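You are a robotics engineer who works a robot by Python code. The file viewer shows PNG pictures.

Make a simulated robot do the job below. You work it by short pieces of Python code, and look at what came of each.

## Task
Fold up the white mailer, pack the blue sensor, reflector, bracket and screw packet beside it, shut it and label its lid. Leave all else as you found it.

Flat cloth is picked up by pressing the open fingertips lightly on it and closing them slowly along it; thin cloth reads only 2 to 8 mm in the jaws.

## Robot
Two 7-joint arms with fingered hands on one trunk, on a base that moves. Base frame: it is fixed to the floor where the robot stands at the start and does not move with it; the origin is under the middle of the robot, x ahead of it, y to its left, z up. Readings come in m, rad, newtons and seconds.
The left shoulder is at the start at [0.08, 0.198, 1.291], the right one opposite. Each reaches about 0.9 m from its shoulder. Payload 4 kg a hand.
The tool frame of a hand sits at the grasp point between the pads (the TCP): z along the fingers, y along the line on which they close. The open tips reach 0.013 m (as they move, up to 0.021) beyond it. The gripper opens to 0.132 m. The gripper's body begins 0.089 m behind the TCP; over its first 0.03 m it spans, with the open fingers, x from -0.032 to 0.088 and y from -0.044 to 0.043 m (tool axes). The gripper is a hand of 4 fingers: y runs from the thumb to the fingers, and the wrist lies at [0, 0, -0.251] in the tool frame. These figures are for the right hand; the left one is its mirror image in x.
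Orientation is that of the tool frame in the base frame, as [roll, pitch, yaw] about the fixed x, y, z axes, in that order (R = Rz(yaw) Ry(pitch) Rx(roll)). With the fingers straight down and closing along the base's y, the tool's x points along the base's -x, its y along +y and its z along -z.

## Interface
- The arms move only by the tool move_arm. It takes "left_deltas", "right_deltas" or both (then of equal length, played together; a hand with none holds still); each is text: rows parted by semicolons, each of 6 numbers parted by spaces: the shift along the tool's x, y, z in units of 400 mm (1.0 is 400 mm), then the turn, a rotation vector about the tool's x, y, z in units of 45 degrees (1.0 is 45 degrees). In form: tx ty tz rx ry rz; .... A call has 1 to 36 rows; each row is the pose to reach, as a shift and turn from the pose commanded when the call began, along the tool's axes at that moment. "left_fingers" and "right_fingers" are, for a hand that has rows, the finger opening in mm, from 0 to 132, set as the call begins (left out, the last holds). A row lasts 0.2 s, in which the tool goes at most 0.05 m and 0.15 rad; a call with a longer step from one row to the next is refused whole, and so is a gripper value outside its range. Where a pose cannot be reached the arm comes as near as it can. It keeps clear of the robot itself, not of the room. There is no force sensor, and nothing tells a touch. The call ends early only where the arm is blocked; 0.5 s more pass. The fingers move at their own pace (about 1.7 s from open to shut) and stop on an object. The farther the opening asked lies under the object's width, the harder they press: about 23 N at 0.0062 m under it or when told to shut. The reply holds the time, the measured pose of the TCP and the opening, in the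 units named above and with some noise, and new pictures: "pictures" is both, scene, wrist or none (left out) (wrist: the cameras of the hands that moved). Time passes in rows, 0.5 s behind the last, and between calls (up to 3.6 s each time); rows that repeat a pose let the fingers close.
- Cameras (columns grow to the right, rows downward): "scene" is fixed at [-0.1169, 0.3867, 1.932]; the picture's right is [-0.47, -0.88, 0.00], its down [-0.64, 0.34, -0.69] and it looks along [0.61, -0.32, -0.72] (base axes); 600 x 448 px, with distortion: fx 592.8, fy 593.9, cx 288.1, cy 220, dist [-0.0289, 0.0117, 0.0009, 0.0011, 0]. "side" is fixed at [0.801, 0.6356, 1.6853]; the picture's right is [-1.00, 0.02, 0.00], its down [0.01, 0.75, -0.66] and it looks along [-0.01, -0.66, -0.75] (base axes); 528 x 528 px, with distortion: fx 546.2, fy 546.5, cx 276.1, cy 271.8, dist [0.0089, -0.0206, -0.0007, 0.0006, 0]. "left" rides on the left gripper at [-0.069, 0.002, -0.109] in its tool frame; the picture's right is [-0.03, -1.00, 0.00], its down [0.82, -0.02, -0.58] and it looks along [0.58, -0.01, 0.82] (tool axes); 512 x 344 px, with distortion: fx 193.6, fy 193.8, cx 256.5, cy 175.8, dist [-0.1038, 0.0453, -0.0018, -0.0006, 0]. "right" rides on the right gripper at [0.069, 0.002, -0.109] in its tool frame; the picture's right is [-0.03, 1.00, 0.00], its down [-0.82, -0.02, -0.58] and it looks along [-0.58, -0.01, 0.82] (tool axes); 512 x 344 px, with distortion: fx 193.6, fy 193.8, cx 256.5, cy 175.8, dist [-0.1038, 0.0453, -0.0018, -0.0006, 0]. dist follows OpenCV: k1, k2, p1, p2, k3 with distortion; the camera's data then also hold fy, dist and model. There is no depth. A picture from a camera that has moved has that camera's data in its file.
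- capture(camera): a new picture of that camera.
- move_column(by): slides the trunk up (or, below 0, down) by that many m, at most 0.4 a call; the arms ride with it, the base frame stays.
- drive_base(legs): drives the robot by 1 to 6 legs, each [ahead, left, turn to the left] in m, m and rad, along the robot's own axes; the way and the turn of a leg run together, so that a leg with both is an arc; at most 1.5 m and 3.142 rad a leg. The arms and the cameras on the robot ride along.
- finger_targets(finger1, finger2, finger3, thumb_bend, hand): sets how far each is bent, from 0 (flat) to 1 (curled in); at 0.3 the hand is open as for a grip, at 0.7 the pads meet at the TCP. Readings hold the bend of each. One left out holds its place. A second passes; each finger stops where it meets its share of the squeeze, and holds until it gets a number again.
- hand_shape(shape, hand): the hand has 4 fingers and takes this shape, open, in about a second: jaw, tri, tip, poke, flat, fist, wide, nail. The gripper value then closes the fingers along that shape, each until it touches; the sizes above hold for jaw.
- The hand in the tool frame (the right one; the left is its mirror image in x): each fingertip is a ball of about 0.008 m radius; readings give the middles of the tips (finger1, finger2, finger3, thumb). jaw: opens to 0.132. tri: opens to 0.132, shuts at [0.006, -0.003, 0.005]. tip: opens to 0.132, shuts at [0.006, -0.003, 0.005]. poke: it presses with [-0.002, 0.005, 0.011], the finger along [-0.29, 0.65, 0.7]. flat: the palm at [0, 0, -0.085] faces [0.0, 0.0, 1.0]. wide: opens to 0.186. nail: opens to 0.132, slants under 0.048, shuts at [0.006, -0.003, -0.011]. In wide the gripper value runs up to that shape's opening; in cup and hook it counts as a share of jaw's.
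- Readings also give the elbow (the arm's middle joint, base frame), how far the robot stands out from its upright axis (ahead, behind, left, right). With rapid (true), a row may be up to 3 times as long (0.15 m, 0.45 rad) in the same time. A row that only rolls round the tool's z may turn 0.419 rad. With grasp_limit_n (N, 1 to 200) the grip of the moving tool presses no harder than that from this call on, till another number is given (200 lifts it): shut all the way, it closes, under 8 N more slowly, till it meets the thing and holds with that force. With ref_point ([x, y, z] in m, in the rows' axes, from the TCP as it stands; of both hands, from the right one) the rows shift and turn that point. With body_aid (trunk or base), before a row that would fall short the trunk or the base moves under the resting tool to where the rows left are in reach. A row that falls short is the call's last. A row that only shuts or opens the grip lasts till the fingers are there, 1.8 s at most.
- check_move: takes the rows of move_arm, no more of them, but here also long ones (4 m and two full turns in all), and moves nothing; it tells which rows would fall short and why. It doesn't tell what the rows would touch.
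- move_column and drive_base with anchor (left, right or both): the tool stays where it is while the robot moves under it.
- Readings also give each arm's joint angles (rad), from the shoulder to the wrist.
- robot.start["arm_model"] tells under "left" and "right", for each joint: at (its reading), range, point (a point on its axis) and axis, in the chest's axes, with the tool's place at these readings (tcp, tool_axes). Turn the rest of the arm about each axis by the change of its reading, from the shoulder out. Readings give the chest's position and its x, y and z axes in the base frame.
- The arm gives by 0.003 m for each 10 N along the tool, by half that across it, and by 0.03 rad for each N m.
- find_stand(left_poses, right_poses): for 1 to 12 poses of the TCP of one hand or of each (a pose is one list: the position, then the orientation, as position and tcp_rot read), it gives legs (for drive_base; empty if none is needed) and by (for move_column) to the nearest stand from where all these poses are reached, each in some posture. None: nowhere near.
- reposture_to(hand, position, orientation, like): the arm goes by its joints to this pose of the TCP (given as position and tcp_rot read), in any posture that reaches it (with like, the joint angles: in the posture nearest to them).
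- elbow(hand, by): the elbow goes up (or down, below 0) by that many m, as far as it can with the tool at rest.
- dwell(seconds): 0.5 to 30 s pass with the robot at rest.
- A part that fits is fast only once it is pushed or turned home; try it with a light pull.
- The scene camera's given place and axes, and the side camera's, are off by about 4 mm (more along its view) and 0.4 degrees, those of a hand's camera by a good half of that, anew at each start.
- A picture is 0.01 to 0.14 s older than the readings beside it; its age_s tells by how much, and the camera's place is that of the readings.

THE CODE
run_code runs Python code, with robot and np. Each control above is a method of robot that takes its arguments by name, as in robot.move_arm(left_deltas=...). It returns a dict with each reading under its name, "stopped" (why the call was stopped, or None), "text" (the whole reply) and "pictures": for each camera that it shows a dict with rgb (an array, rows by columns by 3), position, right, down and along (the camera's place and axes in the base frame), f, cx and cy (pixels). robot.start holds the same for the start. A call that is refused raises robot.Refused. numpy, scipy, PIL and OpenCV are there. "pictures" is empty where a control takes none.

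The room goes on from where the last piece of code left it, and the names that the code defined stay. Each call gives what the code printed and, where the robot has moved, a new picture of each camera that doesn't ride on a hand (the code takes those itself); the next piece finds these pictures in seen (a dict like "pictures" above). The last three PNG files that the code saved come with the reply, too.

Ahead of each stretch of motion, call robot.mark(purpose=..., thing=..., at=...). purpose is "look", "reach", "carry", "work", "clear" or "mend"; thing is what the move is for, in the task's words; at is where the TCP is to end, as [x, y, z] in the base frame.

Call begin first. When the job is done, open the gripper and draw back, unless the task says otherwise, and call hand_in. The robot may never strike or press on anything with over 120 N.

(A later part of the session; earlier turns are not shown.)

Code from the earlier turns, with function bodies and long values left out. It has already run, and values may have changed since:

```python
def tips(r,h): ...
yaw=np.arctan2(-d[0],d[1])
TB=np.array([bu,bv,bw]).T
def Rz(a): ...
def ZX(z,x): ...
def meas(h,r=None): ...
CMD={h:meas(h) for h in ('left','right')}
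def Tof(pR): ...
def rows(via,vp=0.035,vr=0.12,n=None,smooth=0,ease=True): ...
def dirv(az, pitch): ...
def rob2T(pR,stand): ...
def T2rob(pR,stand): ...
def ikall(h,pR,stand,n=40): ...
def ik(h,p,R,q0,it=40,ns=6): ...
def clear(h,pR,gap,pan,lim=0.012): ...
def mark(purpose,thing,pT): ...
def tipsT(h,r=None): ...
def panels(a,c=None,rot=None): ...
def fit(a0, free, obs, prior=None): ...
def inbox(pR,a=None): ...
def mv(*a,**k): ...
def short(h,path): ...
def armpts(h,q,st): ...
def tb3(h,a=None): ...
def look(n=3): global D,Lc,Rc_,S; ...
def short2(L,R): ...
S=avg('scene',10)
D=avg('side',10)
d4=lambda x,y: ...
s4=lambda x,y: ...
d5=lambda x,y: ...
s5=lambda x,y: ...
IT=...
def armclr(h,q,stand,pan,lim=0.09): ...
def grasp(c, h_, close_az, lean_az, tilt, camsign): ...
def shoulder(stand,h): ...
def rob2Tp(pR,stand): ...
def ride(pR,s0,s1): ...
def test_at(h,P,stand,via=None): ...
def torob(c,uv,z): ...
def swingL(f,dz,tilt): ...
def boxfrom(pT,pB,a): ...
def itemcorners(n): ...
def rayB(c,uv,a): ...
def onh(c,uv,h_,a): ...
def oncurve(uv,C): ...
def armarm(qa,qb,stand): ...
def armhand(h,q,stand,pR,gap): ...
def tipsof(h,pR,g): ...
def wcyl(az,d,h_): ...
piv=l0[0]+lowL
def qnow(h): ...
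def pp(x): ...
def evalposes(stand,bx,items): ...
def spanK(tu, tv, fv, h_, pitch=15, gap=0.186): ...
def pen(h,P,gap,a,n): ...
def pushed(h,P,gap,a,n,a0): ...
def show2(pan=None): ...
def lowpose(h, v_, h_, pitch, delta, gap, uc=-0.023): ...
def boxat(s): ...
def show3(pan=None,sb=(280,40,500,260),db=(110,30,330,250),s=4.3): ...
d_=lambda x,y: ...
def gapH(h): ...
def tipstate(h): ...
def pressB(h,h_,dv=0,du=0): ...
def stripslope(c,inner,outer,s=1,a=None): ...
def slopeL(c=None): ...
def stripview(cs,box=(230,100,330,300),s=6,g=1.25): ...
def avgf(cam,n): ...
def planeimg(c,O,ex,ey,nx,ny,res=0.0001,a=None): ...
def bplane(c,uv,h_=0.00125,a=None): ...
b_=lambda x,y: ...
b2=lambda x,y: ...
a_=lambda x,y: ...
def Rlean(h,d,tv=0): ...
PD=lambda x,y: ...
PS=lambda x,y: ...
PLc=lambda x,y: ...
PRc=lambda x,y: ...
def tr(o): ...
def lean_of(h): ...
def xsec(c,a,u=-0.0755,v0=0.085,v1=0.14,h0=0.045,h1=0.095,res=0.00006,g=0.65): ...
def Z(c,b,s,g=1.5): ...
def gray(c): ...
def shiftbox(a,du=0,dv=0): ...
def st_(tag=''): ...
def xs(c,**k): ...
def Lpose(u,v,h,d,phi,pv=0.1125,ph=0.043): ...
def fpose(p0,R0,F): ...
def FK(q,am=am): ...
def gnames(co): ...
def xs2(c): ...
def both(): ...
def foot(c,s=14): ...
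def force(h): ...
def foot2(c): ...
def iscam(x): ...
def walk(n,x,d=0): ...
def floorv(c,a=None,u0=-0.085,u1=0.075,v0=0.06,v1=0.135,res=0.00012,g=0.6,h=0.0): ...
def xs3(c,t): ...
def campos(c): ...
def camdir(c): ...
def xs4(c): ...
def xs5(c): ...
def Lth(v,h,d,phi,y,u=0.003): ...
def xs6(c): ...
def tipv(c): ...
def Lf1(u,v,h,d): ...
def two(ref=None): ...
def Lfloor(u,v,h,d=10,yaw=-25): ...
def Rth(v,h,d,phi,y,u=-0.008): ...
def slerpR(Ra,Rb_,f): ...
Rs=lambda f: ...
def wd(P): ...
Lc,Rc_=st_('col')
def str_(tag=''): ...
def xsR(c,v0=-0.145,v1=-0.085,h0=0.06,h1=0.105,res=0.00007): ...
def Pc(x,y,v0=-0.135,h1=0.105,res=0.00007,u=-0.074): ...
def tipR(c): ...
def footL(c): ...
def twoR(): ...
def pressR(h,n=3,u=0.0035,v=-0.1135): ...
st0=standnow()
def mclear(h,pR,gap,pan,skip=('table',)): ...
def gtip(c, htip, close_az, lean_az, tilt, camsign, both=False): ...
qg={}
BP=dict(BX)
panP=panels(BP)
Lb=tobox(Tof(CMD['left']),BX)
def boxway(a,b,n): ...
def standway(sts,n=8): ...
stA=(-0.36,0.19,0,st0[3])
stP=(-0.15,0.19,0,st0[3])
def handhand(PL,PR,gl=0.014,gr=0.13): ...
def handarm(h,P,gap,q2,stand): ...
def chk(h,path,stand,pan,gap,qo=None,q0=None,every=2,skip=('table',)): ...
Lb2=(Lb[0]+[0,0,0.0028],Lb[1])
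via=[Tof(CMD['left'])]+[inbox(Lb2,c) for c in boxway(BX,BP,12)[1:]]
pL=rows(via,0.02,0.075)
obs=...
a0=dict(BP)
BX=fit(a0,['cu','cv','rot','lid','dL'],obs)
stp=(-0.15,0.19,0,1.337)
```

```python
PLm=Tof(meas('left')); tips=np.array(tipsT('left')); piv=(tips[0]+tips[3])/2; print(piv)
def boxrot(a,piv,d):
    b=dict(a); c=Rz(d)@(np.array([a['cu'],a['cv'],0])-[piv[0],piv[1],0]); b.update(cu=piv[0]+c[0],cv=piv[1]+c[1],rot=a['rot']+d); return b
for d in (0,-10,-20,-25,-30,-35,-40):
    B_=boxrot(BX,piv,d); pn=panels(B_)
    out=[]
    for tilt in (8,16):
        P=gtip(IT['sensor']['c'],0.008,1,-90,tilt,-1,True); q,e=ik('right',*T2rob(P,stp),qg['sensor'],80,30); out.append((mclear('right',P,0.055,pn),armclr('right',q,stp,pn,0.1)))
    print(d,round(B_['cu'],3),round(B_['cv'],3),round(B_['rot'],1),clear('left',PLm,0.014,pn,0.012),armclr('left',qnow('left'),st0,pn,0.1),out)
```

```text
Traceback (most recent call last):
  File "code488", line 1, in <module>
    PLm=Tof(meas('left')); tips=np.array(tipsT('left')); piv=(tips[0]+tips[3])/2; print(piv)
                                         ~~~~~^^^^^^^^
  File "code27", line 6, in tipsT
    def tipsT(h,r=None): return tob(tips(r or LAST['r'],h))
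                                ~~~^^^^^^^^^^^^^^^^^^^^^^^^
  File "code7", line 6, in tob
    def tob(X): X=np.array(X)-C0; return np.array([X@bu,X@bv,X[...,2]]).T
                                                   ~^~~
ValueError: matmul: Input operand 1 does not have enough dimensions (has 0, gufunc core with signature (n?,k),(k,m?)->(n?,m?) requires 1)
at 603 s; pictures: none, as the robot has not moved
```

```python
bu=TB[:,0].copy(); bv=TB[:,1].copy(); print(bu,bv,np.degrees(yaw))
import types,builtins,dis
def gnames(co):
    s={i.argval for i in dis.get_instructions(co) if i.opname=='LOAD_GLOBAL'}
    for k_ in co.co_consts:
        if isinstance(k_,types.CodeType): s|=gnames(k_)
    return s
core=['mv','_mv','rows','look','show3','fit','panels','frames','hand','clear','mclear','armclr','ik','ikall','tipsT','tb3','force','inbox','tobox','Tof','W','Tw','tob','meas','cur','short','short2','mark','drive','legto','standnow','sync','overlay','zoom','Z','save','pix','ray','proj','tri','bplane','xsec','campos','grasp','gtip','camup','jpath','qwrist','qnow','chk','slerpR','avg','cap','ZX','dirv']
def deps():
    seen_=set(); todo=list(core); data=set()
    while todo:
        n_=todo.pop()
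        if n_ in seen_ or n_ not in globals(): continue
        seen_.add(n_); o_=globals()[n_]
        if isinstance(o_,types.FunctionType): todo+=list(gnames(o_.__code__))
        elif not isinstance(o_,(types.ModuleType,type)): data.add(n_)
    return sorted(seen_-data),sorted(data)
fn_,dt_=deps(); print(fn_); print(dt_)
print({k_:type(globals()[k_]).__name__ for k_ in dt_})
print(tb3('left'))
```

```text
[0.9828 0.1847 0.    ] [-0.1847  0.9828  0.    ] 10.64370880520815
['CubicSpline', 'Image', 'K', 'Rc', 'Rm', 'Rot', 'Rx', 'Ry', 'Rz', 'Stop', 'T2rob', 'Tof', 'Tw', 'W', 'Z', 'ZX', '_fc0', '_hs', '_mv', 'ang', 'armarm', 'armclr', 'armpts', 'avg', 'boxpose', 'bplane', 'campos', 'camup', 'cap', 'chk', 'clear', 'cur', 'cv2', 'dense', 'dirv', 'dpoly', 'drive', 'fingerchain', 'fit', 'fk', 'force', 'frames', 'grasp', 'gtip', 'hand', 'handarm', 'handsph', 'ik', 'ikall', 'inbox', 'interp', 'jpath', 'least_squares', 'legto', 'logR', 'look', 'margin', 'mark', 'mclear', 'meas', 'mv', 'np', 'overlay', 'panels', 'pix', 'proj', 'pt', 'qnow', 'qwrist', 'ray', 'report', 'rob2T', 'rodr', 'rows', 'save', 'short', 'short2', 'show3', 'slerpR', 'standnow', 'sync', 'tb3', 'tips', 'tipsT', 'tob', 'tobox', 'tri', 'txt', 'unit', 'xsec', 'zoom']
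['AM', 'AMP', 'BX', 'C0', 'CMD', 'D', 'ENV', 'HS', 'HV', 'HW', 'LAST', 'Lc', 'PART', 'Rc_', 'S', 'SH', 'TB', 'TH', 'ZM', 'bu', 'bv', 'rng', 'robot', 'yaw']
{'AM': 'dict', 'AMP': 'dict', 'BX': 'dict', 'C0': 'ndarray', 'CMD': 'dict', 'D': 'dict', 'ENV': 'dict', 'HS': 'dict', 'HV': 'float', 'HW': 'float', 'LAST': 'dict', 'Lc': 'dict', 'PART': 'list', 'Rc_': 'dict', 'S': 'dict', 'SH': 'dict', 'TB': 'ndarray', 'TH': 'float', 'ZM': 'float', 'bu': 'ndarray', 'bv': 'ndarray', 'rng': 'Generator', 'robot': 'Robot', 'yaw': 'float64'}
[[ 0.0068  0.0137  0.0097]
 [ 0.0231 -0.0189  0.0148]
 [ 0.0483 -0.006   0.0153]
 [ 0.0322  0.0262  0.0091]]
at 603 s; pictures: none, as the robot has not moved
```

```python
KEEP={n_:globals()[n_] for n_ in fn_+['AM','AMP','C0','HV','HW','PART','SH','TB','TH','ZM','bu','bv','rng','yaw']}
def guard():
    for n_,o_ in KEEP.items():
        if globals()[n_] is not o_: print('RESTORED',n_); globals()[n_]=o_
PLm=Tof(meas('left')); tp_=np.array(tipsT('left')); piv=(tp_[0]+tp_[3])/2; print(piv)
def boxrot(a,piv,d):
    b=dict(a); c=Rz(d)@(np.array([a['cu'],a['cv'],0])-[piv[0],piv[1],0]); b.update(cu=piv[0]+c[0],cv=piv[1]+c[1],rot=a['rot']+d); return b
for d in (0,-10,-20,-25,-30,-35,-40):
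    B_=boxrot(BX,piv,d); pn=panels(B_)
    out=[]
    for tilt in (8,16):
        P=gtip(IT['sensor']['c'],0.008,1,-90,tilt,-1,True); q,e=ik('right',*T2rob(P,stp),qg['sensor'],80,30); out.append((mclear('right',P,0.055,pn),armclr('right',q,stp,pn,0.1)))
    print(d,round(B_['cu'],3),round(B_['cv'],3),round(B_['rot'],1),clear('left',PLm,0.014,pn,0.012),armclr('left',qnow('left'),st0,pn,0.1),out)
guard()
```

```text
[ 0.2666 -0.1064  0.0094]
0 0.239 -0.104 -50.6 ['base/tip -0', 'B/fing -1', 'lid/fing 1', 'table/tip 4'] {'tuck': 0.095} [((0.035, 'bwall/fing'), {'lid': 0.036, 'tuck': 0.016, 'dL': 0.042, 'bwall': 0.094}), ((0.019, 'dL/wrist'), {'lid': 0.048, 'tuck': 0.044, 'dL': 0.049, 'bwall': 0.095})]
-10 0.24 -0.099 -60.6 ['base/tip -0', 'B/fing -1', 'lid/fing 1', 'table/tip 4'] {'tuck': 0.098} [((0.015, 'dL/wrist'), {'lid': 0.046, 'tuck': 0.037, 'dL': 0.05, 'bwall': 0.094}), ((0.002, 'dL/wrist'), {'lid': 0.065, 'tuck': 0.064, 'dL': 0.059, 'bwall': 0.095})]
-20 0.241 -0.095 -70.6 ['base/tip -0', 'B/fing -0', 'lid/fing 1', 'table/tip 4'] {} [((0.003, 'dL/wrist'), {'lid': 0.061, 'tuck': 0.057, 'dL': 0.062, 'bwall': 0.094}), ((0.005, 'dL/wrist'), {'lid': 0.084, 'tuck': 0.084, 'dL': 0.075, 'bwall': 0.095})]
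-25 0.242 -0.093 -75.6 ['base/tip -0', 'B/fing 1', 'lid/fing 2', 'table/tip 4'] {} [((0.005, 'dL/wrist'), {'lid': 0.07, 'tuck': 0.067, 'dL': 0.069, 'bwall': 0.094}), ((0.009, 'dL/palm'), {'lid': 0.093, 'tuck': 0.093, 'dL': 0.084, 'bwall': 0.095})]
-30 0.244 -0.09 -80.6 ['base/tip -0', 'B/fing 2', 'lid/fing 4', 'table/tip 4'] {} [((0.011, 'dL/palm'), {'lid': 0.079, 'tuck': 0.076, 'dL': 0.077, 'bwall': 0.094}), ((0.011, 'dL/palm'), {'dL': 0.095, 'bwall': 0.095})]
-35 0.245 -0.089 -85.6 ['base/tip -0', 'B/fing 4', 'lid/fing 5', 'table/tip 4'] {} [((0.015, 'dL/palm'), {'lid': 0.088, 'tuck': 0.086, 'dL': 0.086, 'bwall': 0.094}), ((0.02, 'dL/palm'), {'bwall': 0.095})]
-40 0.247 -0.087 -90.6 ['base/tip -0', 'B/fing 6', 'lid/fing 7', 'table/tip 4'] {} [((0.023, 'dL/palm'), {'lid': 0.096, 'tuck': 0.094, 'dL': 0.096, 'bwall': 0.094}), ((0.032, 'dL/palm'), {'bwall': 0.095})]
at 603 s; pictures: none, as the robot has not moved
```

```python
pivN=np.array([BX['cu']-0.005,BX['cv']+0.003,0]); print(boxrot(BX,pivN,-39.4)['cu'],boxrot(BX,pivN,-39.4)['cv'])
aL=Tof(CMD['left']); RLn=Rz(20)@aL[1]; off=RLn@np.array([-0.018,0,0.0057])
pLn=np.array([pivN[0]-off[0],pivN[1]-off[1],0.0148])
viaL=[aL,(aL[0]+[-0.002,0.002,0.010],aL[1]),(pLn+[0,0,0.009],RLn),(pLn,RLn)]
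pL=rows(viaL,0.012,0.09,n=9,smooth=2)
def Rpush(B_,az,gapv=0.0):
    R_=ZX(dirv(az,45),dirv(az+90,0)); yy=np.sign((R_[:,1])[2])*0.015
    tip=inbox((np.array([-0.058,-0.127-gapv,0.04]),np.eye(3)),B_)[0]
    return tip-R_@np.array([0.018,yy,0.005]),R_
aR=Tof(CMD['right']); R0=Rpush(BX,14,0.018)
mid=(np.array([0.045,-0.15,0.075]),slerpR(aR[1],R0[1],0.6))
pRa=rows([aR,mid,R0],0.03,0.12,n=9,smooth=5)
ds=np.linspace(0,-39.4,9); bxs=[boxrot(BX,pivN,d) for d in ds]
pRb=rows([R0]+[Rpush(B_,14*(1-i/8)) for i,B_ in enumerate(bxs)],0.011,0.1)
qL1=chk('left',pL,st0,panels(BX),0.014,every=2)
for B_ in bxs[::2]: print(mclear('left',pL[-1],0.014,panels(B_)),end=' ')
print()
qR1=chk('right',pRa,st0,panels(BX),0.03,qL1,every=2)
for i,B_ in enumerate(bxs): 
    P=Rpush(B_,14*(1-i/8)); qR1,e=ik('right',*T2rob(P,st0),qR1); print(np.round(P[0],3),np.round(qR1,1),clear('right',P,0.014,panels(B_),0.006),armarm(qL1,qR1,st0),handarm('right',P,0.014,qL1,st0),handhand(pL[-1],P,0.014,0.014))
print(len(pRb),short2(pL+[pL[-1]]*len(pRb),pRa+pRb)); guard()
```

```text
0.2357975125189176 -0.10654362544565378
0 [ 0.257 -0.122  0.018] e0.000 [-0.2, 0.8, 0.2, 0.5, 0.8, -1.8, -2.4] d0.63 (0.001, 'B/fing') {} 
2 [ 0.25  -0.12   0.024] e0.000 [-0.2, 0.7, 0.3, 0.7, 0.8, -1.9, -2.3] d0.61 (0.008, 'B/fing') {} 
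4 [ 0.242 -0.119  0.024] e0.000 [-0.2, 0.6, 0.3, 0.7, 0.8, -2.0, -2.1] d0.60 (0.016, 'B/fing') {} 
6 [ 0.234 -0.118  0.022] e0.000 [-0.2, 0.6, 0.4, 0.8, 0.8, -2.0, -2.0] d0.59 (0.025, 'B/fing') {} 
8 [ 0.233 -0.118  0.015] e0.000 [-0.2, 0.6, 0.3, 0.8, 0.8, -1.9, -2.0] d0.59 (0.019, 'F/cam') {} 
(0.019, 'F/cam') (0.016, 'F/cam') (0.014, 'F/cam') (0.014, 'F/cam') (0.014, 'F/cam') 
0 [ 0.032 -0.106  0.115] e0.000 [-0.5, -0.5, 1.0, 1.6, 0.8, -2.3, 0.9] d0.34 (0.049, 'oR/tip') {}  aa 0.178 ha 0.082
2 [ 0.039 -0.129  0.094] e0.000 [-0.4, -0.5, 0.8, 1.8, 0.7, -2.0, 0.6] d0.33 (0.036, 'oR/tip') {}  aa 0.207 ha 0.118
4 [ 0.049 -0.151  0.071] e0.000 [-0.2, -0.5, 0.6, 1.9, 0.7, -1.7, 0.3] d0.34 (0.024, 'oR/tip') {}  aa 0.238 ha 0.154
6 [ 0.071 -0.166  0.045] e0.000 [-0.1, -0.4, 0.5, 1.8, 0.7, -1.5, -0.0] d0.37 (0.016, 'oR/tip') {}  aa 0.261 ha 0.184
8 [ 0.081 -0.172  0.033] e0.000 [-0.1, -0.4, 0.5, 1.8, 0.8, -1.3, -0.2] d0.39 (0.013, 'oR/tip') {}  aa 0.273 ha 0.192
[ 0.095 -0.161  0.033] [-0.2 -0.4  0.5  1.7  0.7 -1.3 -0.1] ['eFR/tip 3', 'oR/tip 0'] 0.257 0.179 0.076
[ 0.091 -0.149  0.033] [-0.2 -0.4  0.5  1.8  0.6 -1.3 -0. ] ['eFR/tip 3', 'oR/tip 0'] 0.247 0.176 0.077
[ 0.089 -0.137  0.033] [-0.3 -0.4  0.5  1.8  0.6 -1.3  0.1] ['eFR/tip 3', 'oR/tip 0'] 0.236 0.166 0.077
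[ 0.087 -0.125  0.033] [-0.3 -0.5  0.5  1.8  0.5 -1.2  0.1] ['eFR/tip 3', 'oR/tip 0'] 0.224 0.157 0.076
[ 0.087 -0.113  0.033] [-0.4 -0.5  0.5  1.8  0.4 -1.2  0.2] ['eFR/tip 3', 'oR/tip 0'] 0.211 0.149 0.076
[ 0.087 -0.101  0.033] [-0.5 -0.5  0.5  1.8  0.3 -1.2  0.3] ['eFR/tip 3', 'oR/tip 0'] 0.199 0.14 0.076
[ 0.089 -0.09   0.033] [-0.5 -0.5  0.5  1.8  0.3 -1.2  0.5] ['eFR/tip 3', 'oR/tip 0'] 0.187 0.133 0.076
[ 0.091 -0.078  0.033] [-0.6 -0.4  0.5  1.7  0.2 -1.2  0.6] ['eFR/tip 3', 'oR/tip 0'] 0.174 0.126 0.073
[ 0.095 -0.067  0.033] [-0.6 -0.4  0.5  1.7  0.1 -1.3  0.7] ['eFR/tip 3', 'oR/tip 0'] 0.162 0.116 0.07
12 every row is in reach
left fingertips at the last pose, as now bent (base frame): [[0.903, -0.378, 0.858], [0.907, -0.413, 0.864], [0.936, -0.409, 0.865], [0.932, -0.374, 0.859]]
right fingertips at the last pose, as now bent (base frame): [[0.799, -0.347, 0.907], [0.806, -0.382, 0.906], [0.756, -0.391, 0.856], [0.749, -0.355, 0.856]]
at 603 s; pictures: scene, side
```

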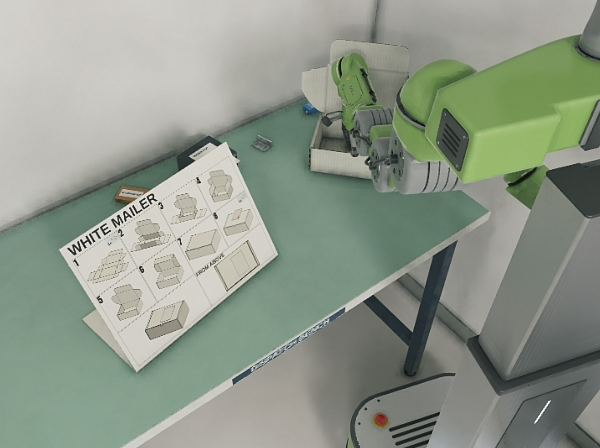

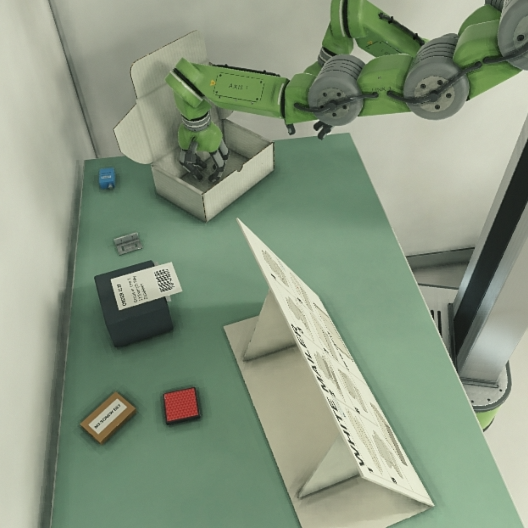

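```python
mark('work','white mailer',pRb[-1][0])
r=mv(L=pL+[pL[-1]]*len(pRb),R=pRa+pRb,rf=14)
print(force('left'),force('right'))
BP=bxs[-1]; look(3); show3(panels(BP))
```

```text
TEXT ["left joints allow a turn about the tool's z of: [1.047, -5.061]", "right joints allow a turn about the tool's z of: [2.269, -3.665]"]
rows 21 clock 607.3
left T [ 0.2345 -0.118   0.0179] err mm [ 1.8 -0.2  3.1] deg [ 0.5 -0.5  0.1] open 0.0137 q [-0.223, 0.499, 0.503, 0.665, 0.761, -1.918, -2.002]
right T [ 0.0953 -0.0673  0.032 ] err mm [ 0.7 -0.7 -0.9] deg [ 0.  -0.2  0.1] open 0.0144 q [-0.63, -0.433, 0.548, 1.714, 0.129, -1.258, 0.651]
(array([-10.,  -7., -11.]), array([-0.6, -0.1, -0.1])) (array([-5.,  2.,  4.]), array([-0.1,  0.1, -0.1]))
at 607 s; pictures: scene, side, a.png, b.png
```

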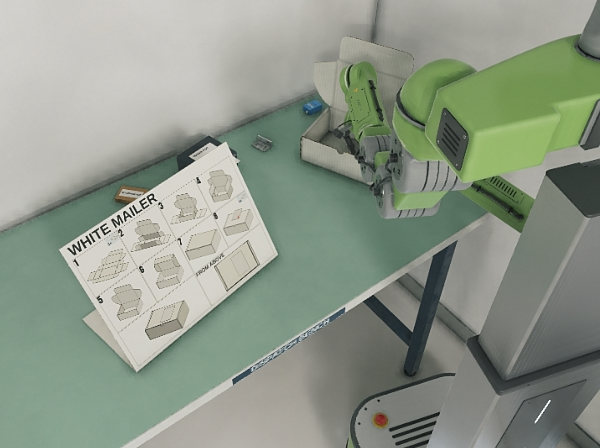

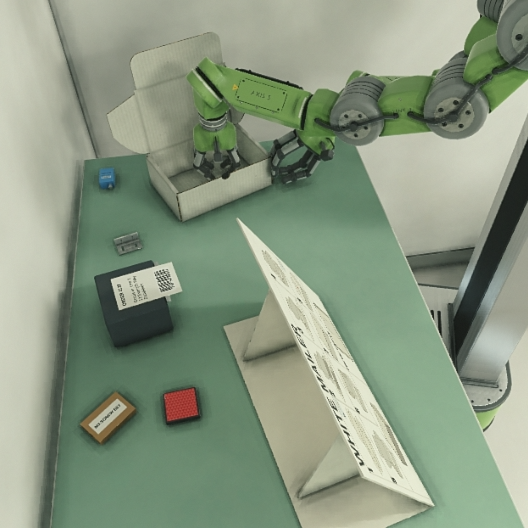

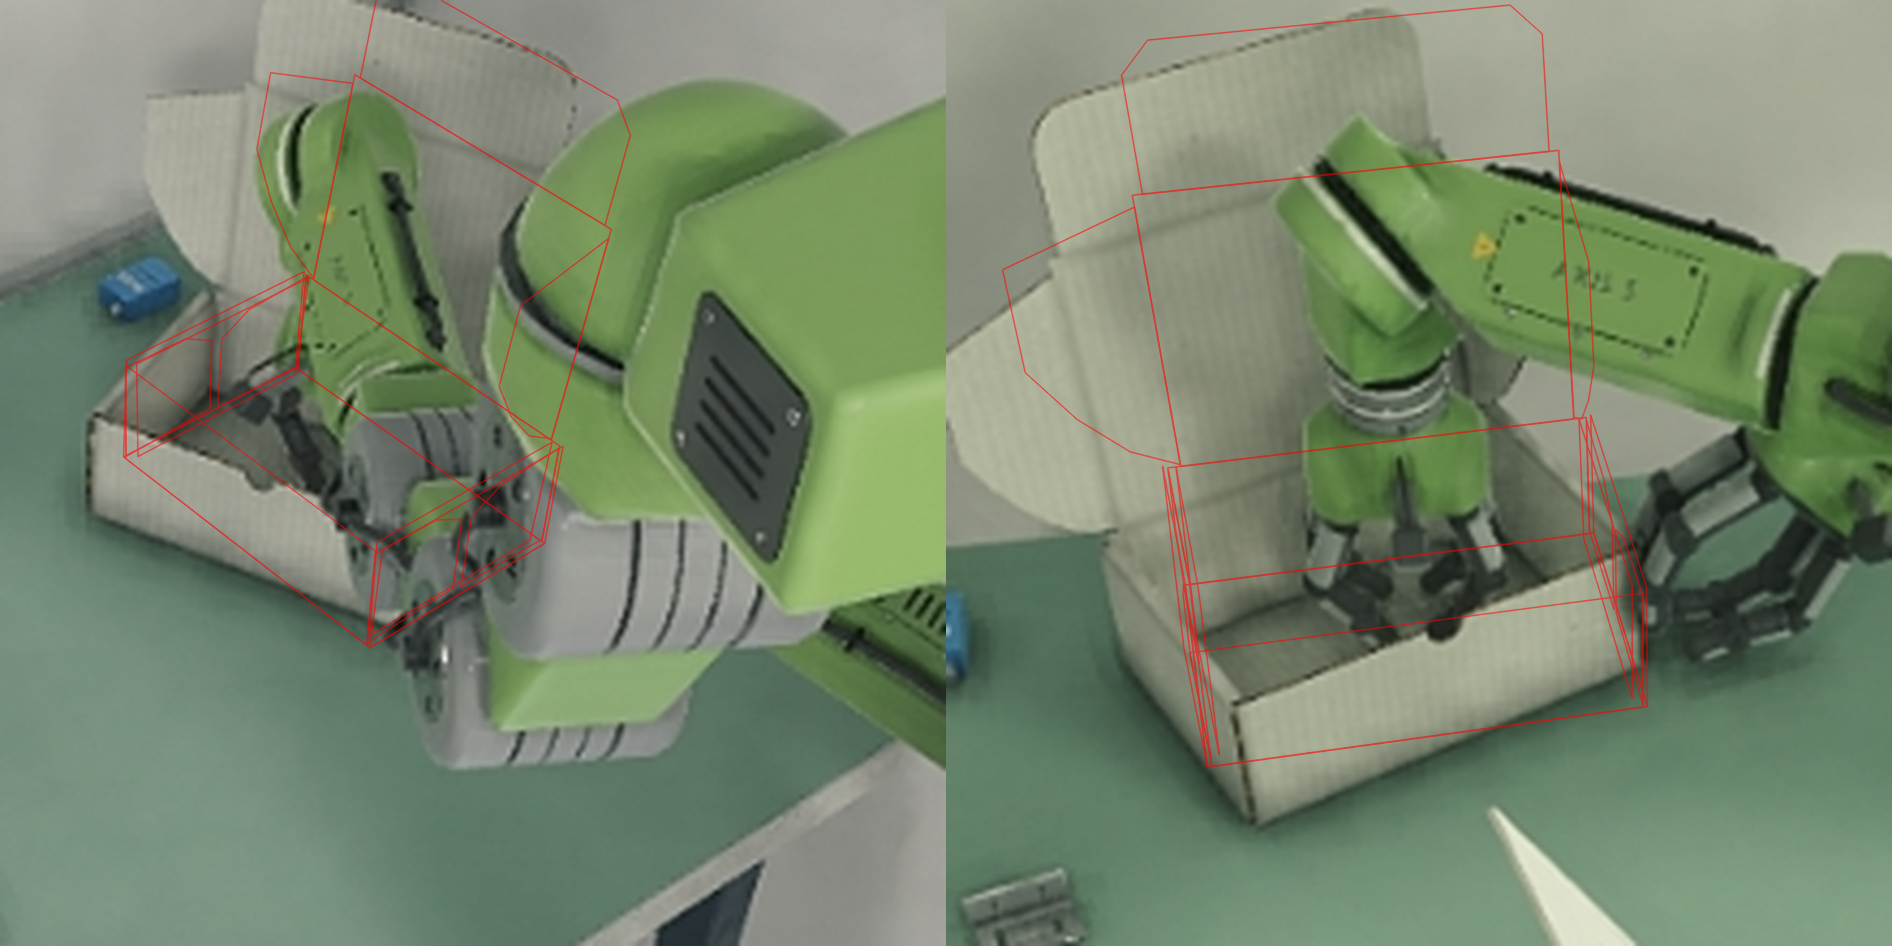

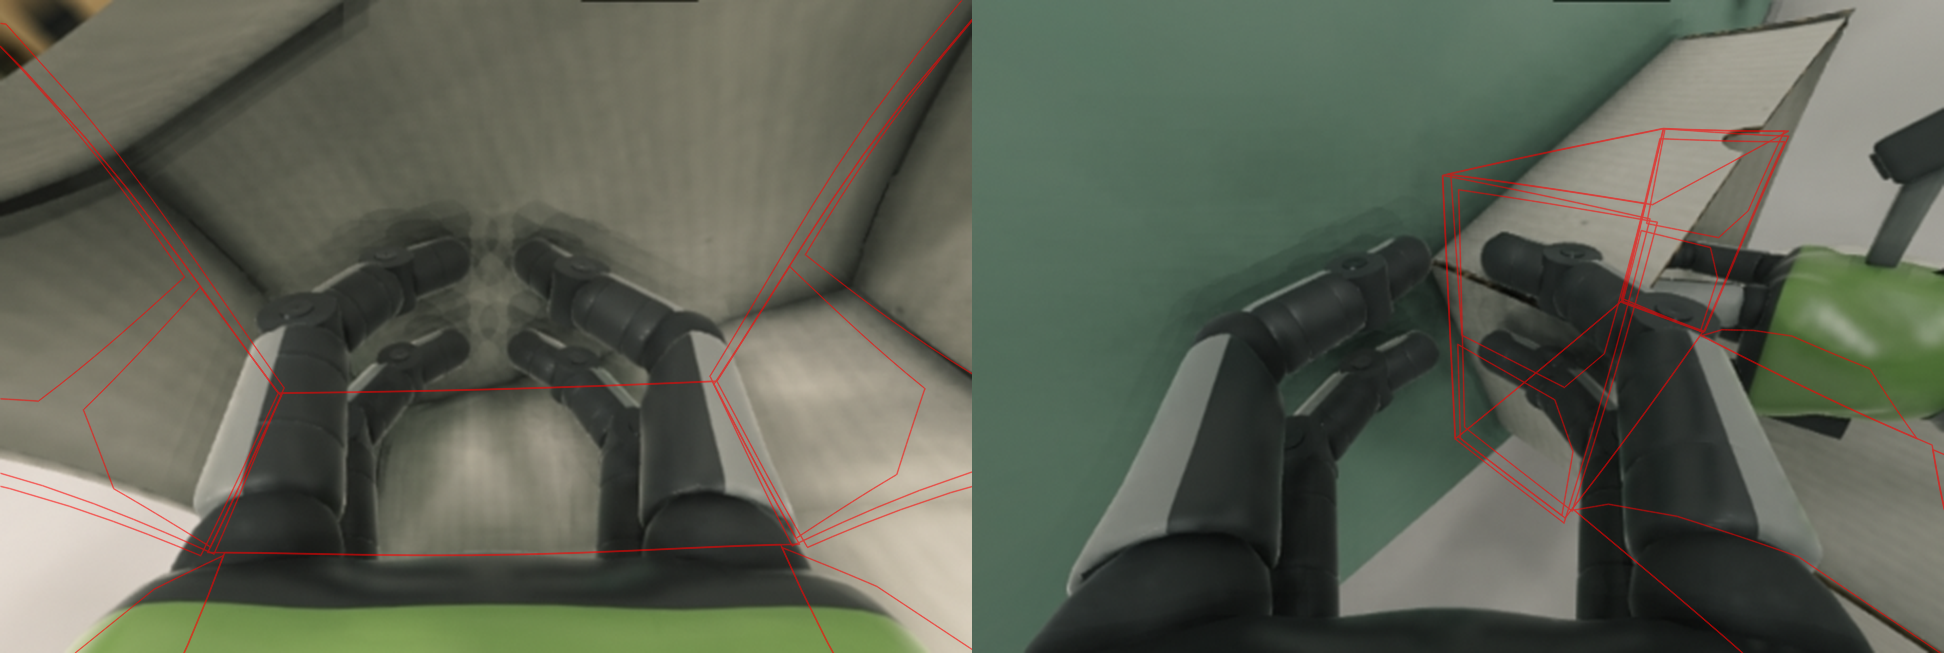

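```python
obs=[(D,PD(1256,825),'base',(-0.0775,0.1175)),(D,PD(1235,703),'F',(-0.156,0.115)),(D,PD(1118,660),'base',(0.0775,0.1175)),
(S,PS(90,515),'base',(-0.0775,0.1175)),(S,PS(88,416),'F',(-0.156,0.115)),(Rc_,PRc(1434,261),'base',(-0.0775,-0.1175)),(Rc_,PRc(1674,39),'base',(-0.0775,0.1175)),(Rc_,PRc(1852,12),'F',(-0.156,0.115)),
(S,PS(148,98),'dL',(0.274,0.178)),(D,PD(1052,258),'lid',(0.304,0.108))]
a0=dict(BP); a0['rot']=-70
BX=fit(a0,['cu','cv','rot','lid','dL'],obs); show3(panels(BX))
print(tb3('left'),tb3('right'),mclear('left',Tof(meas('left')),0.014,panels(BX)))
```

```text
{'cu': (0.2495, 0.0009), 'cv': (-0.0926, 0.0008), 'rot': (-68.9167, 0.3665), 'lid': (-10.0139, 2.084), 'dL': (-2.6665, 5.3136)} rms 1.12 max 2.60
[[-0.0033 -0.0277  0.0104]
 [ 0.0297 -0.0433  0.0156]
 [ 0.0415 -0.0176  0.0165]
 [ 0.0081 -0.0023  0.01  ]] [[-0.09   -0.1142  0.0392]
 [-0.0565 -0.1282  0.0392]
 [-0.0641 -0.1467  0.0181]
 [-0.0993 -0.1351  0.0179]] (0.021, 'F/cam')
at 607 s; pictures: a.png, b.png
```

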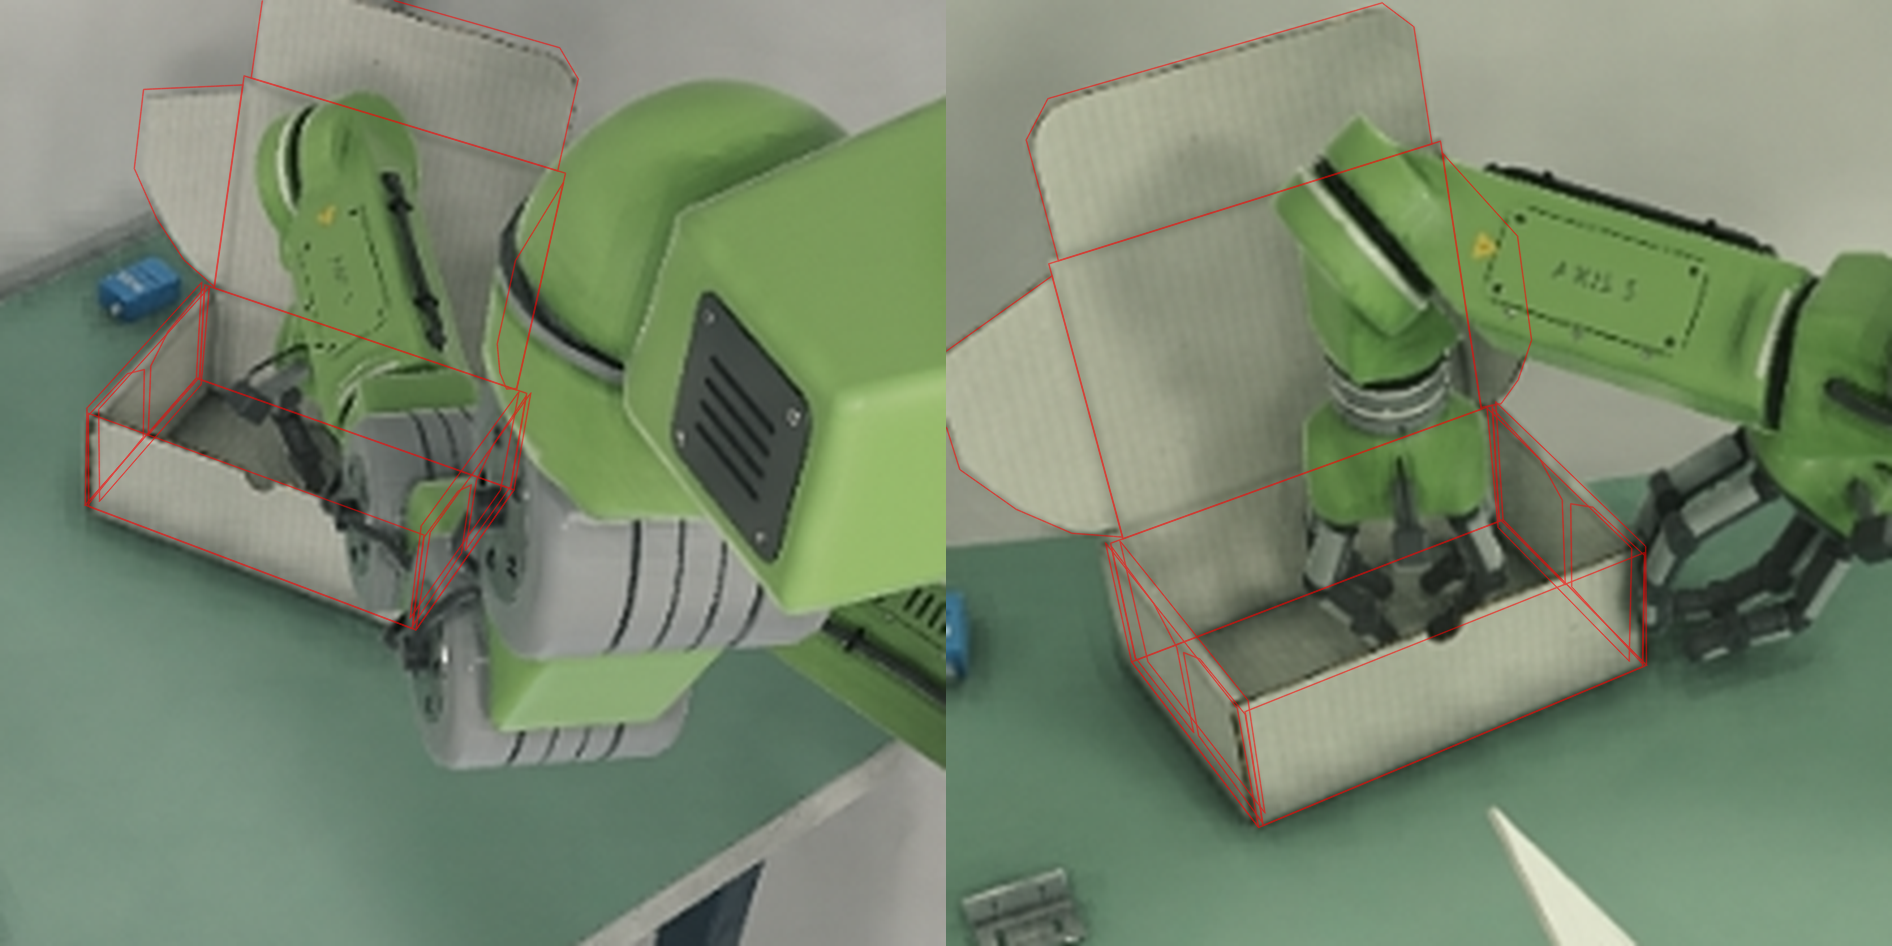

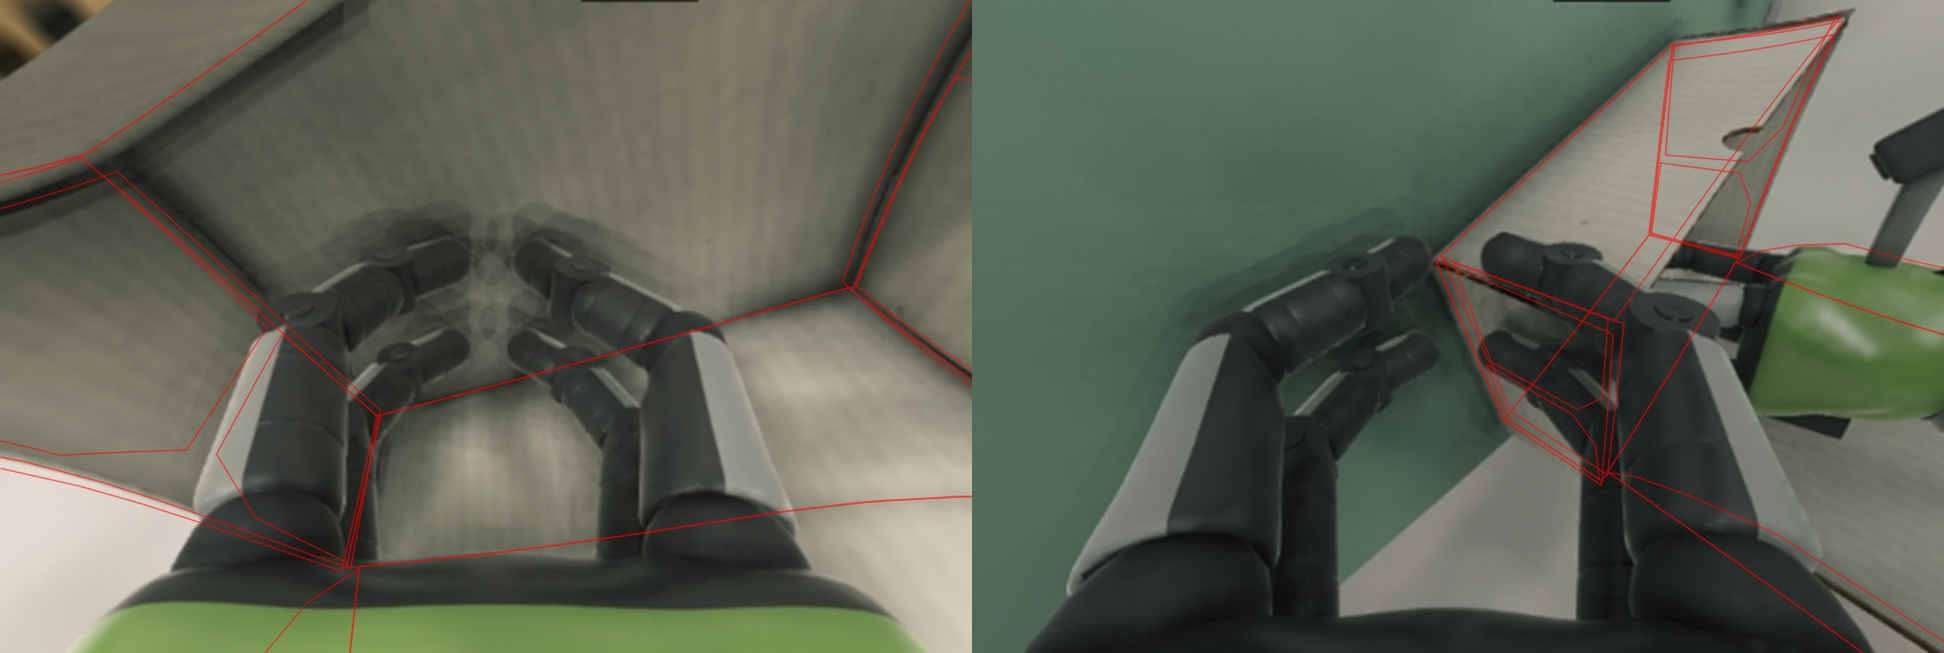

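```python
def evalbox(B_,stp):
    pn=panels(B_)
    for tilt in (12,16,20):
        P=gtip(IT['sensor']['c'],0.008,1,-90,tilt,-1,True); q,e=ik('right',*T2rob(P,stp),qg['sensor'],80,30)
        print('  ',tilt,mclear('right',P,0.055,pn),round(e,4),np.round(q,1),armclr('right',q,stp,pn,0.11))
    for nm,xy,baz,tilt,cs,g in (('sens',(0.035,0.04),0,12,-1,0.04),('refl',(0.015,0.035),30,38,1,0.062),('refl',(0.015,-0.035),30,38,1,0.062),('refl',(0.0,0.05),45,38,1,0.062),('refl',(0.0,0.05),60,38,1,0.062),('refl',(0.0,-0.02),50,38,1,0.062),('refl',(-0.02,-0.035),0,0,-1,0.062)):
        c_=inbox((np.array([*xy,0]),np.eye(3)),B_)[0]; az=baz+B_['rot']
        P=gtip(c_[:2],0.012,az+90,az,tilt,cs); sols=[q for q in ikall('right',P,stp,10) if q[5]<0]
        print('  ',nm,xy,baz,mclear('right',P,g,pn),[(np.round(q,1).tolist(),round(float(np.linalg.norm(armpts('right',q,stp)[5]-armpts('right',q,stp)[1])),2),armclr('right',q,stp,pn,0.09)) for q in sols[:1]])
for c_ in ((0.2495,-0.0926),(0.228,-0.115),(0.215,-0.12)):
    B_=dict(BX); B_.update(cu=c_[0],cv=c_[1]); print(c_); evalbox(B_,stp)
guard()
```

```text
(0.2495, -0.0926)
   12 (-0.008, 'dL/wrist') 0.0 [ 0.2  0.7  0.3  0.7  0.4 -1.9  0.4] {'lid': 0.071, 'tuck': 0.069, 'dL': 0.068, 'bwall': 0.094}
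   16 (-0.004, 'dL/wrist') 0.0 [ 0.1  0.7  0.3  0.7  0.3 -1.9  0.5] {'lid': 0.082, 'tuck': 0.082, 'dL': 0.075, 'bwall': 0.095}
   20 (-0.005, 'dL/palm') 0.0 [ 0.1  0.6  0.3  0.7  0.3 -1.9  0.5] {'lid': 0.094, 'tuck': 0.095, 'dL': 0.081, 'bwall': 0.096}
   sens (0.035, 0.04) 0 (-0.002, 'B/tip') [([0.2, -0.3, 0.8, 1.4, 0.6, -2.3, 0.2], 0.43, {})]
   refl (0.015, 0.035) 30 (0.009, 'B/tip') [([-0.0, -0.7, 0.7, 1.8, 0.0, -1.5, 2.7], 0.36, {})]
   refl (0.015, -0.035) 30 (0.005, 'iR/fing') [([0.1, -0.7, 0.4, 2.1, 0.1, -1.5, 2.6], 0.32, {})]
   refl (0.0, 0.05) 45 (0.004, 'iL/tip') [([0.0, -0.4, 0.2, 2.1, 0.2, -1.5, 2.4], 0.35, {})]
   refl (0.0, 0.05) 60 (0.007, 'iL/tip') [([0.2, -0.9, 1.0, 1.6, 0.4, -1.2, 1.9], 0.35, {})]
   refl (0.0, -0.02) 50 (0.007, 'F/palm') [([0.3, -1.0, 0.8, 1.9, 0.3, -1.2, 2.0], 0.31, {})]
   refl (-0.02, -0.035) 0 (0.016, 'iR/fing') [([0.3, -0.5, 0.8, 1.6, 1.0, -2.5, 0.3], 0.37, {'dR': 0.084})]
(0.228, -0.115)
   12 (0.017, 'dL/palm') 0.0 [ 0.2  0.7  0.3  0.7  0.4 -1.9  0.4] {'lid': 0.093, 'tuck': 0.094, 'dL': 0.083, 'bwall': 0.094}
   16 (0.017, 'dL/palm') 0.0 [ 0.1  0.7  0.3  0.7  0.3 -1.9  0.5] {'lid': 0.105, 'tuck': 0.107, 'dL': 0.092, 'bwall': 0.095}
   20 (0.017, 'dL/palm') 0.0 [ 0.1  0.6  0.3  0.7  0.3 -1.9  0.5] {'dL': 0.101, 'bwall': 0.096}
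   sens (0.035, 0.04) 0 (-0.002, 'B/tip') [([0.3, -0.1, 0.4, 1.7, 0.7, -2.4, 0.2], 0.41, {})]
   refl (0.015, 0.035) 30 (0.009, 'B/tip') [([0.1, -0.6, 0.5, 2.0, 0.1, -1.5, 2.6], 0.35, {})]
   refl (0.015, -0.035) 30 (0.005, 'iR/fing') [([0.3, -0.8, 0.5, 2.1, 0.1, -1.4, 2.4], 0.31, {})]
   refl (0.0, 0.05) 45 (0.004, 'iL/tip') [([0.1, -0.6, 0.4, 2.0, 0.2, -1.4, 2.3], 0.34, {})]
   refl (0.0, 0.05) 60 (0.007, 'iL/tip') [([0.3, -0.8, 0.8, 1.8, 0.5, -1.3, 1.8], 0.34, {})]
   refl (0.0, -0.02) 50 (0.007, 'F/palm') [([0.4, -0.8, 0.5, 2.1, 0.4, -1.3, 1.8], 0.31, {})]
   refl (-0.02, -0.035) 0 (0.016, 'iR/fing') [([0.4, -0.7, 1.1, 1.5, 0.9, -2.4, 0.1], 0.36, {})]
(0.215, -0.12)
   12 (0.03, 'dL/palm') 0.0 [ 0.2  0.7  0.3  0.7  0.4 -1.9  0.4] {'lid': 0.101, 'tuck': 0.101, 'dL': 0.086, 'bwall': 0.094}
   16 (0.029, 'dL/palm') 0.0 [ 0.1  0.7  0.3  0.7  0.3 -1.9  0.5] {'dL': 0.095, 'bwall': 0.095}
   20 (0.03, 'dL/palm') 0.0 [ 0.1  0.6  0.3  0.7  0.3 -1.9  0.5] {'dL': 0.104, 'bwall': 0.096}
   sens (0.035, 0.04) 0 (-0.002, 'B/tip') [([0.3, -0.4, 0.9, 1.4, 0.6, -2.2, 0.1], 0.4, {})]
   refl (0.015, 0.035) 30 (0.009, 'B/tip') [([0.1, -0.6, 0.5, 2.0, 0.1, -1.5, 2.6], 0.34, {})]
   refl (0.015, -0.035) 30 (0.005, 'iR/fing') [([0.3, -0.7, 0.2, 2.3, 0.2, -1.4, 2.3], 0.3, {})]
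   refl (0.0, 0.05) 45 (0.004, 'iL/tip') [([0.2, -1.1, 1.2, 1.5, 0.1, -1.1, 2.2], 0.33, {})]
   refl (0.0, 0.05) 60 (0.007, 'iL/tip') [([0.4, -0.6, 0.4, 2.0, 0.5, -1.4, 1.8], 0.33, {})]
   refl (0.0, -0.02) 50 (0.007, 'F/palm') [([0.5, -0.8, 0.4, 2.2, 0.5, -1.3, 1.7], 0.3, {})]
   refl (-0.02, -0.035) 0 (0.016, 'iR/fing') [([0.5, -0.3, 0.4, 2.0, 1.2, -2.8, 0.4], 0.36, {'dR': 0.087})]
at 607 s; pictures: none, as the robot has not moved
```

```python
BP=dict(BX); BP.update(cu=0.220,cv=-0.118); panP=panels(BP)
aR=Tof(CMD['right']); S1=(np.array([0.025,-0.085,0.125]),ZX(dirv(0,68),dirv(90,0)))
pR=rows([aR,(np.array([0.045,-0.068,0.06]),slerpR(aR[1],S1[1],0.25)),S1],0.03,0.12,smooth=5)
aL=Tof(CMD['left']); dl=np.array([BP['cu']-BX['cu'],BP['cv']-BX['cv'],0])*1.04
pL=[aL]*3+rows([(aL[0]+[0,0,-0.0008],aL[1]),(aL[0]+dl+[0,0,-0.0008],aL[1])],0.012,0.1)
print(len(pR),len(pL)); chk('right',pR,st0,panels(BX),0.03,qnow('left'),every=1); print(mclear('right',S1,0.055,panP))
qL1=chk('left',pL[-1:],st0,panP,0.014,ik('right',*T2rob(S1,st0),qnow('right'))[0])
Pr=T2rob(S1,st0); print(min(mclear('right',rob2T(Pr,s),0.055,panP) for s in standway([st0,stA,stP])),rob2T(Pr,stP)[0])
n_=max(len(pL),len(pR)); print(short2(pL+[pL[-1]]*(n_-len(pL)),pR+[pR[-1]]*(n_-len(pR)))[:60])
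```

```text
6 8
0 [ 0.082 -0.067  0.04 ] e0.000 [-0.6, -0.5, 0.6, 1.7, 0.2, -1.3, 0.7] d0.39 (0.007, 'eFR/tip') {}  aa 0.167 ha 0.120
1 [ 0.056 -0.068  0.054] e0.000 [-0.7, -0.5, 0.6, 1.8, 0.2, -1.5, 0.7] d0.36 (0.028, 'oR/tip') {}  aa 0.169 ha 0.119
2 [ 0.04  -0.072  0.077] e0.000 [-0.6, -0.5, 0.7, 1.8, 0.4, -1.7, 0.8] d0.34 (0.042, 'oR/tip') {}  aa 0.164 ha 0.102
3 [ 0.032 -0.079  0.102] e0.000 [-0.6, -0.5, 0.8, 1.8, 0.6, -2.0, 0.9] d0.33 (0.055, 'oR/tip') {}  aa 0.160 ha 0.082
4 [ 0.027 -0.083  0.117] e0.000 [-0.6, -0.5, 0.9, 1.8, 0.7, -2.2, 1.0] d0.33 (0.066, 'oR/tip') {}  aa 0.161 ha 0.073
5 [ 0.025 -0.085  0.125] e0.000 [-0.6, -0.5, 1.0, 1.7, 0.8, -2.3, 1.0] d0.33 (0.072, 'oR/tip') {}  aa 0.163 ha 0.070
(0.051, 'oR/tip')
0 [ 0.202 -0.144  0.014] e0.000 [-0.3, 0.5, 0.5, 0.7, 0.8, -1.9, -1.9] d0.58 (0.016, 'F/cam') {}  aa 0.146 ha 0.202
(0.045, 'board/cam') [0.2706 0.1858 0.125 ]
every row is in reach
left fingertips at the last pose, as n
at 607 s; pictures: scene, side
```

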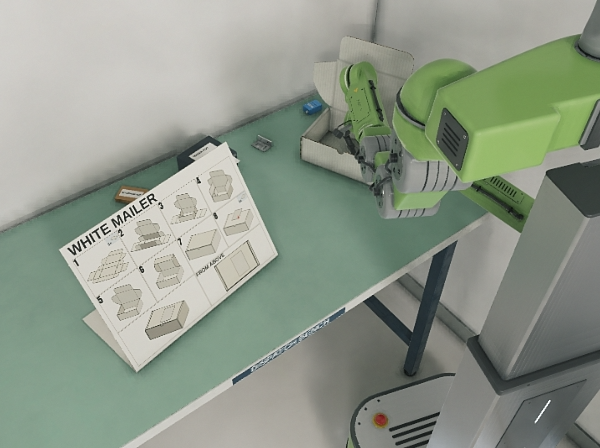

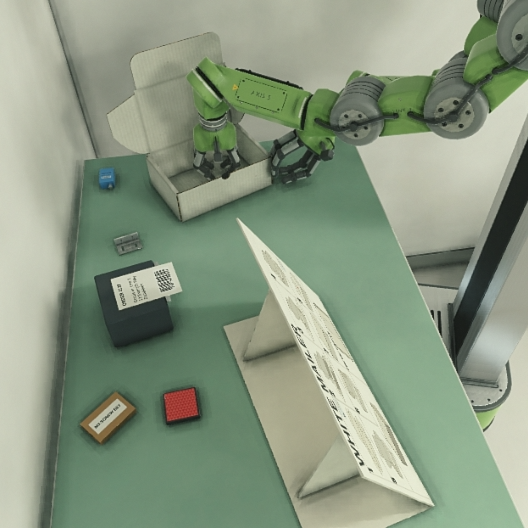

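```python
S1=(np.array([0.018,-0.112,0.12]),ZX(dirv(0,70),dirv(90,0)))
pR=rows([aR,(np.array([0.04,-0.072,0.055]),slerpR(aR[1],S1[1],0.2)),S1],0.03,0.12,n=8,smooth=5)
qq=chk('right',pR,st0,panels(BX),0.03,qL1,every=1)
Pr=T2rob(S1,st0); cdr=min(mclear('right',rob2T(Pr,s),0.055,panP) for s in standway([st0,stA,stP])); print(cdr)
assert cdr[0]>0.03
mark('work','white mailer',pL[-1][0])
r=mv(L=[aL]+pL,R=pR)
look(3); show3(panP)
```

```text
0 [ 0.084 -0.068  0.037] e0.000 [-0.6, -0.5, 0.6, 1.7, 0.1, -1.3, 0.7] d0.39 (0.005, 'eFR/tip') {}  aa 0.143 ha 0.097
1 [ 0.064 -0.07   0.045] e0.000 [-0.6, -0.5, 0.6, 1.8, 0.2, -1.4, 0.7] d0.37 (0.021, 'oR/tip') {}  aa 0.148 ha 0.103
2 [ 0.044 -0.073  0.056] e0.000 [-0.6, -0.6, 0.6, 1.9, 0.2, -1.5, 0.7] d0.35 (0.038, 'oR/tip') {}  aa 0.153 ha 0.102
3 [ 0.034 -0.082  0.072] e0.000 [-0.6, -0.6, 0.7, 1.9, 0.4, -1.7, 0.7] d0.33 (0.047, 'oR/tip') {}  aa 0.153 ha 0.089
4 [ 0.029 -0.093  0.088] e0.000 [-0.6, -0.5, 0.8, 1.8, 0.5, -1.9, 0.8] d0.33 (0.055, 'oR/tip') {}  aa 0.154 ha 0.077
5 [ 0.023 -0.103  0.105] e0.000 [-0.5, -0.5, 0.9, 1.8, 0.7, -2.2, 0.9] d0.32 (0.067, 'oR/tip') {}  aa 0.160 ha 0.071
6 [ 0.02  -0.109  0.115] e0.000 [-0.5, -0.5, 0.9, 1.7, 0.8, -2.3, 0.9] d0.32 (0.075, 'oR/tip') {}  aa 0.164 ha 0.069
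7 [ 0.018 -0.112  0.12 ] e0.000 [-0.5, -0.5, 1.0, 1.7, 0.8, -2.4, 1.0] d0.32 (0.079, 'oR/tip') {}  aa 0.167 ha 0.070
(0.042, 'oR/tip')
TEXT ["left joints allow a turn about the tool's z of: [1.047, -5.061]", "right joints allow a turn about the tool's z of: [2.269, -4.363]"]
rows 9 clock 609.6
left T [ 0.2039 -0.1443  0.0175] err mm [ 1.9 -0.1  3.5] deg [ 0.6 -0.5  0.1] open 0.013 q [-0.295, 0.429, 0.574, 0.681, 0.759, -1.932, -1.92]
right T [ 0.0178 -0.1142  0.12  ] err mm [-0.2 -2.2  0. ] deg [0.2 0.  0.3] open 0.0139 q [-0.464, -0.539, 1.045, 1.689, 0.834, -2.346, 0.96]
at 610 s; pictures: scene, side, a.png, b.png
```

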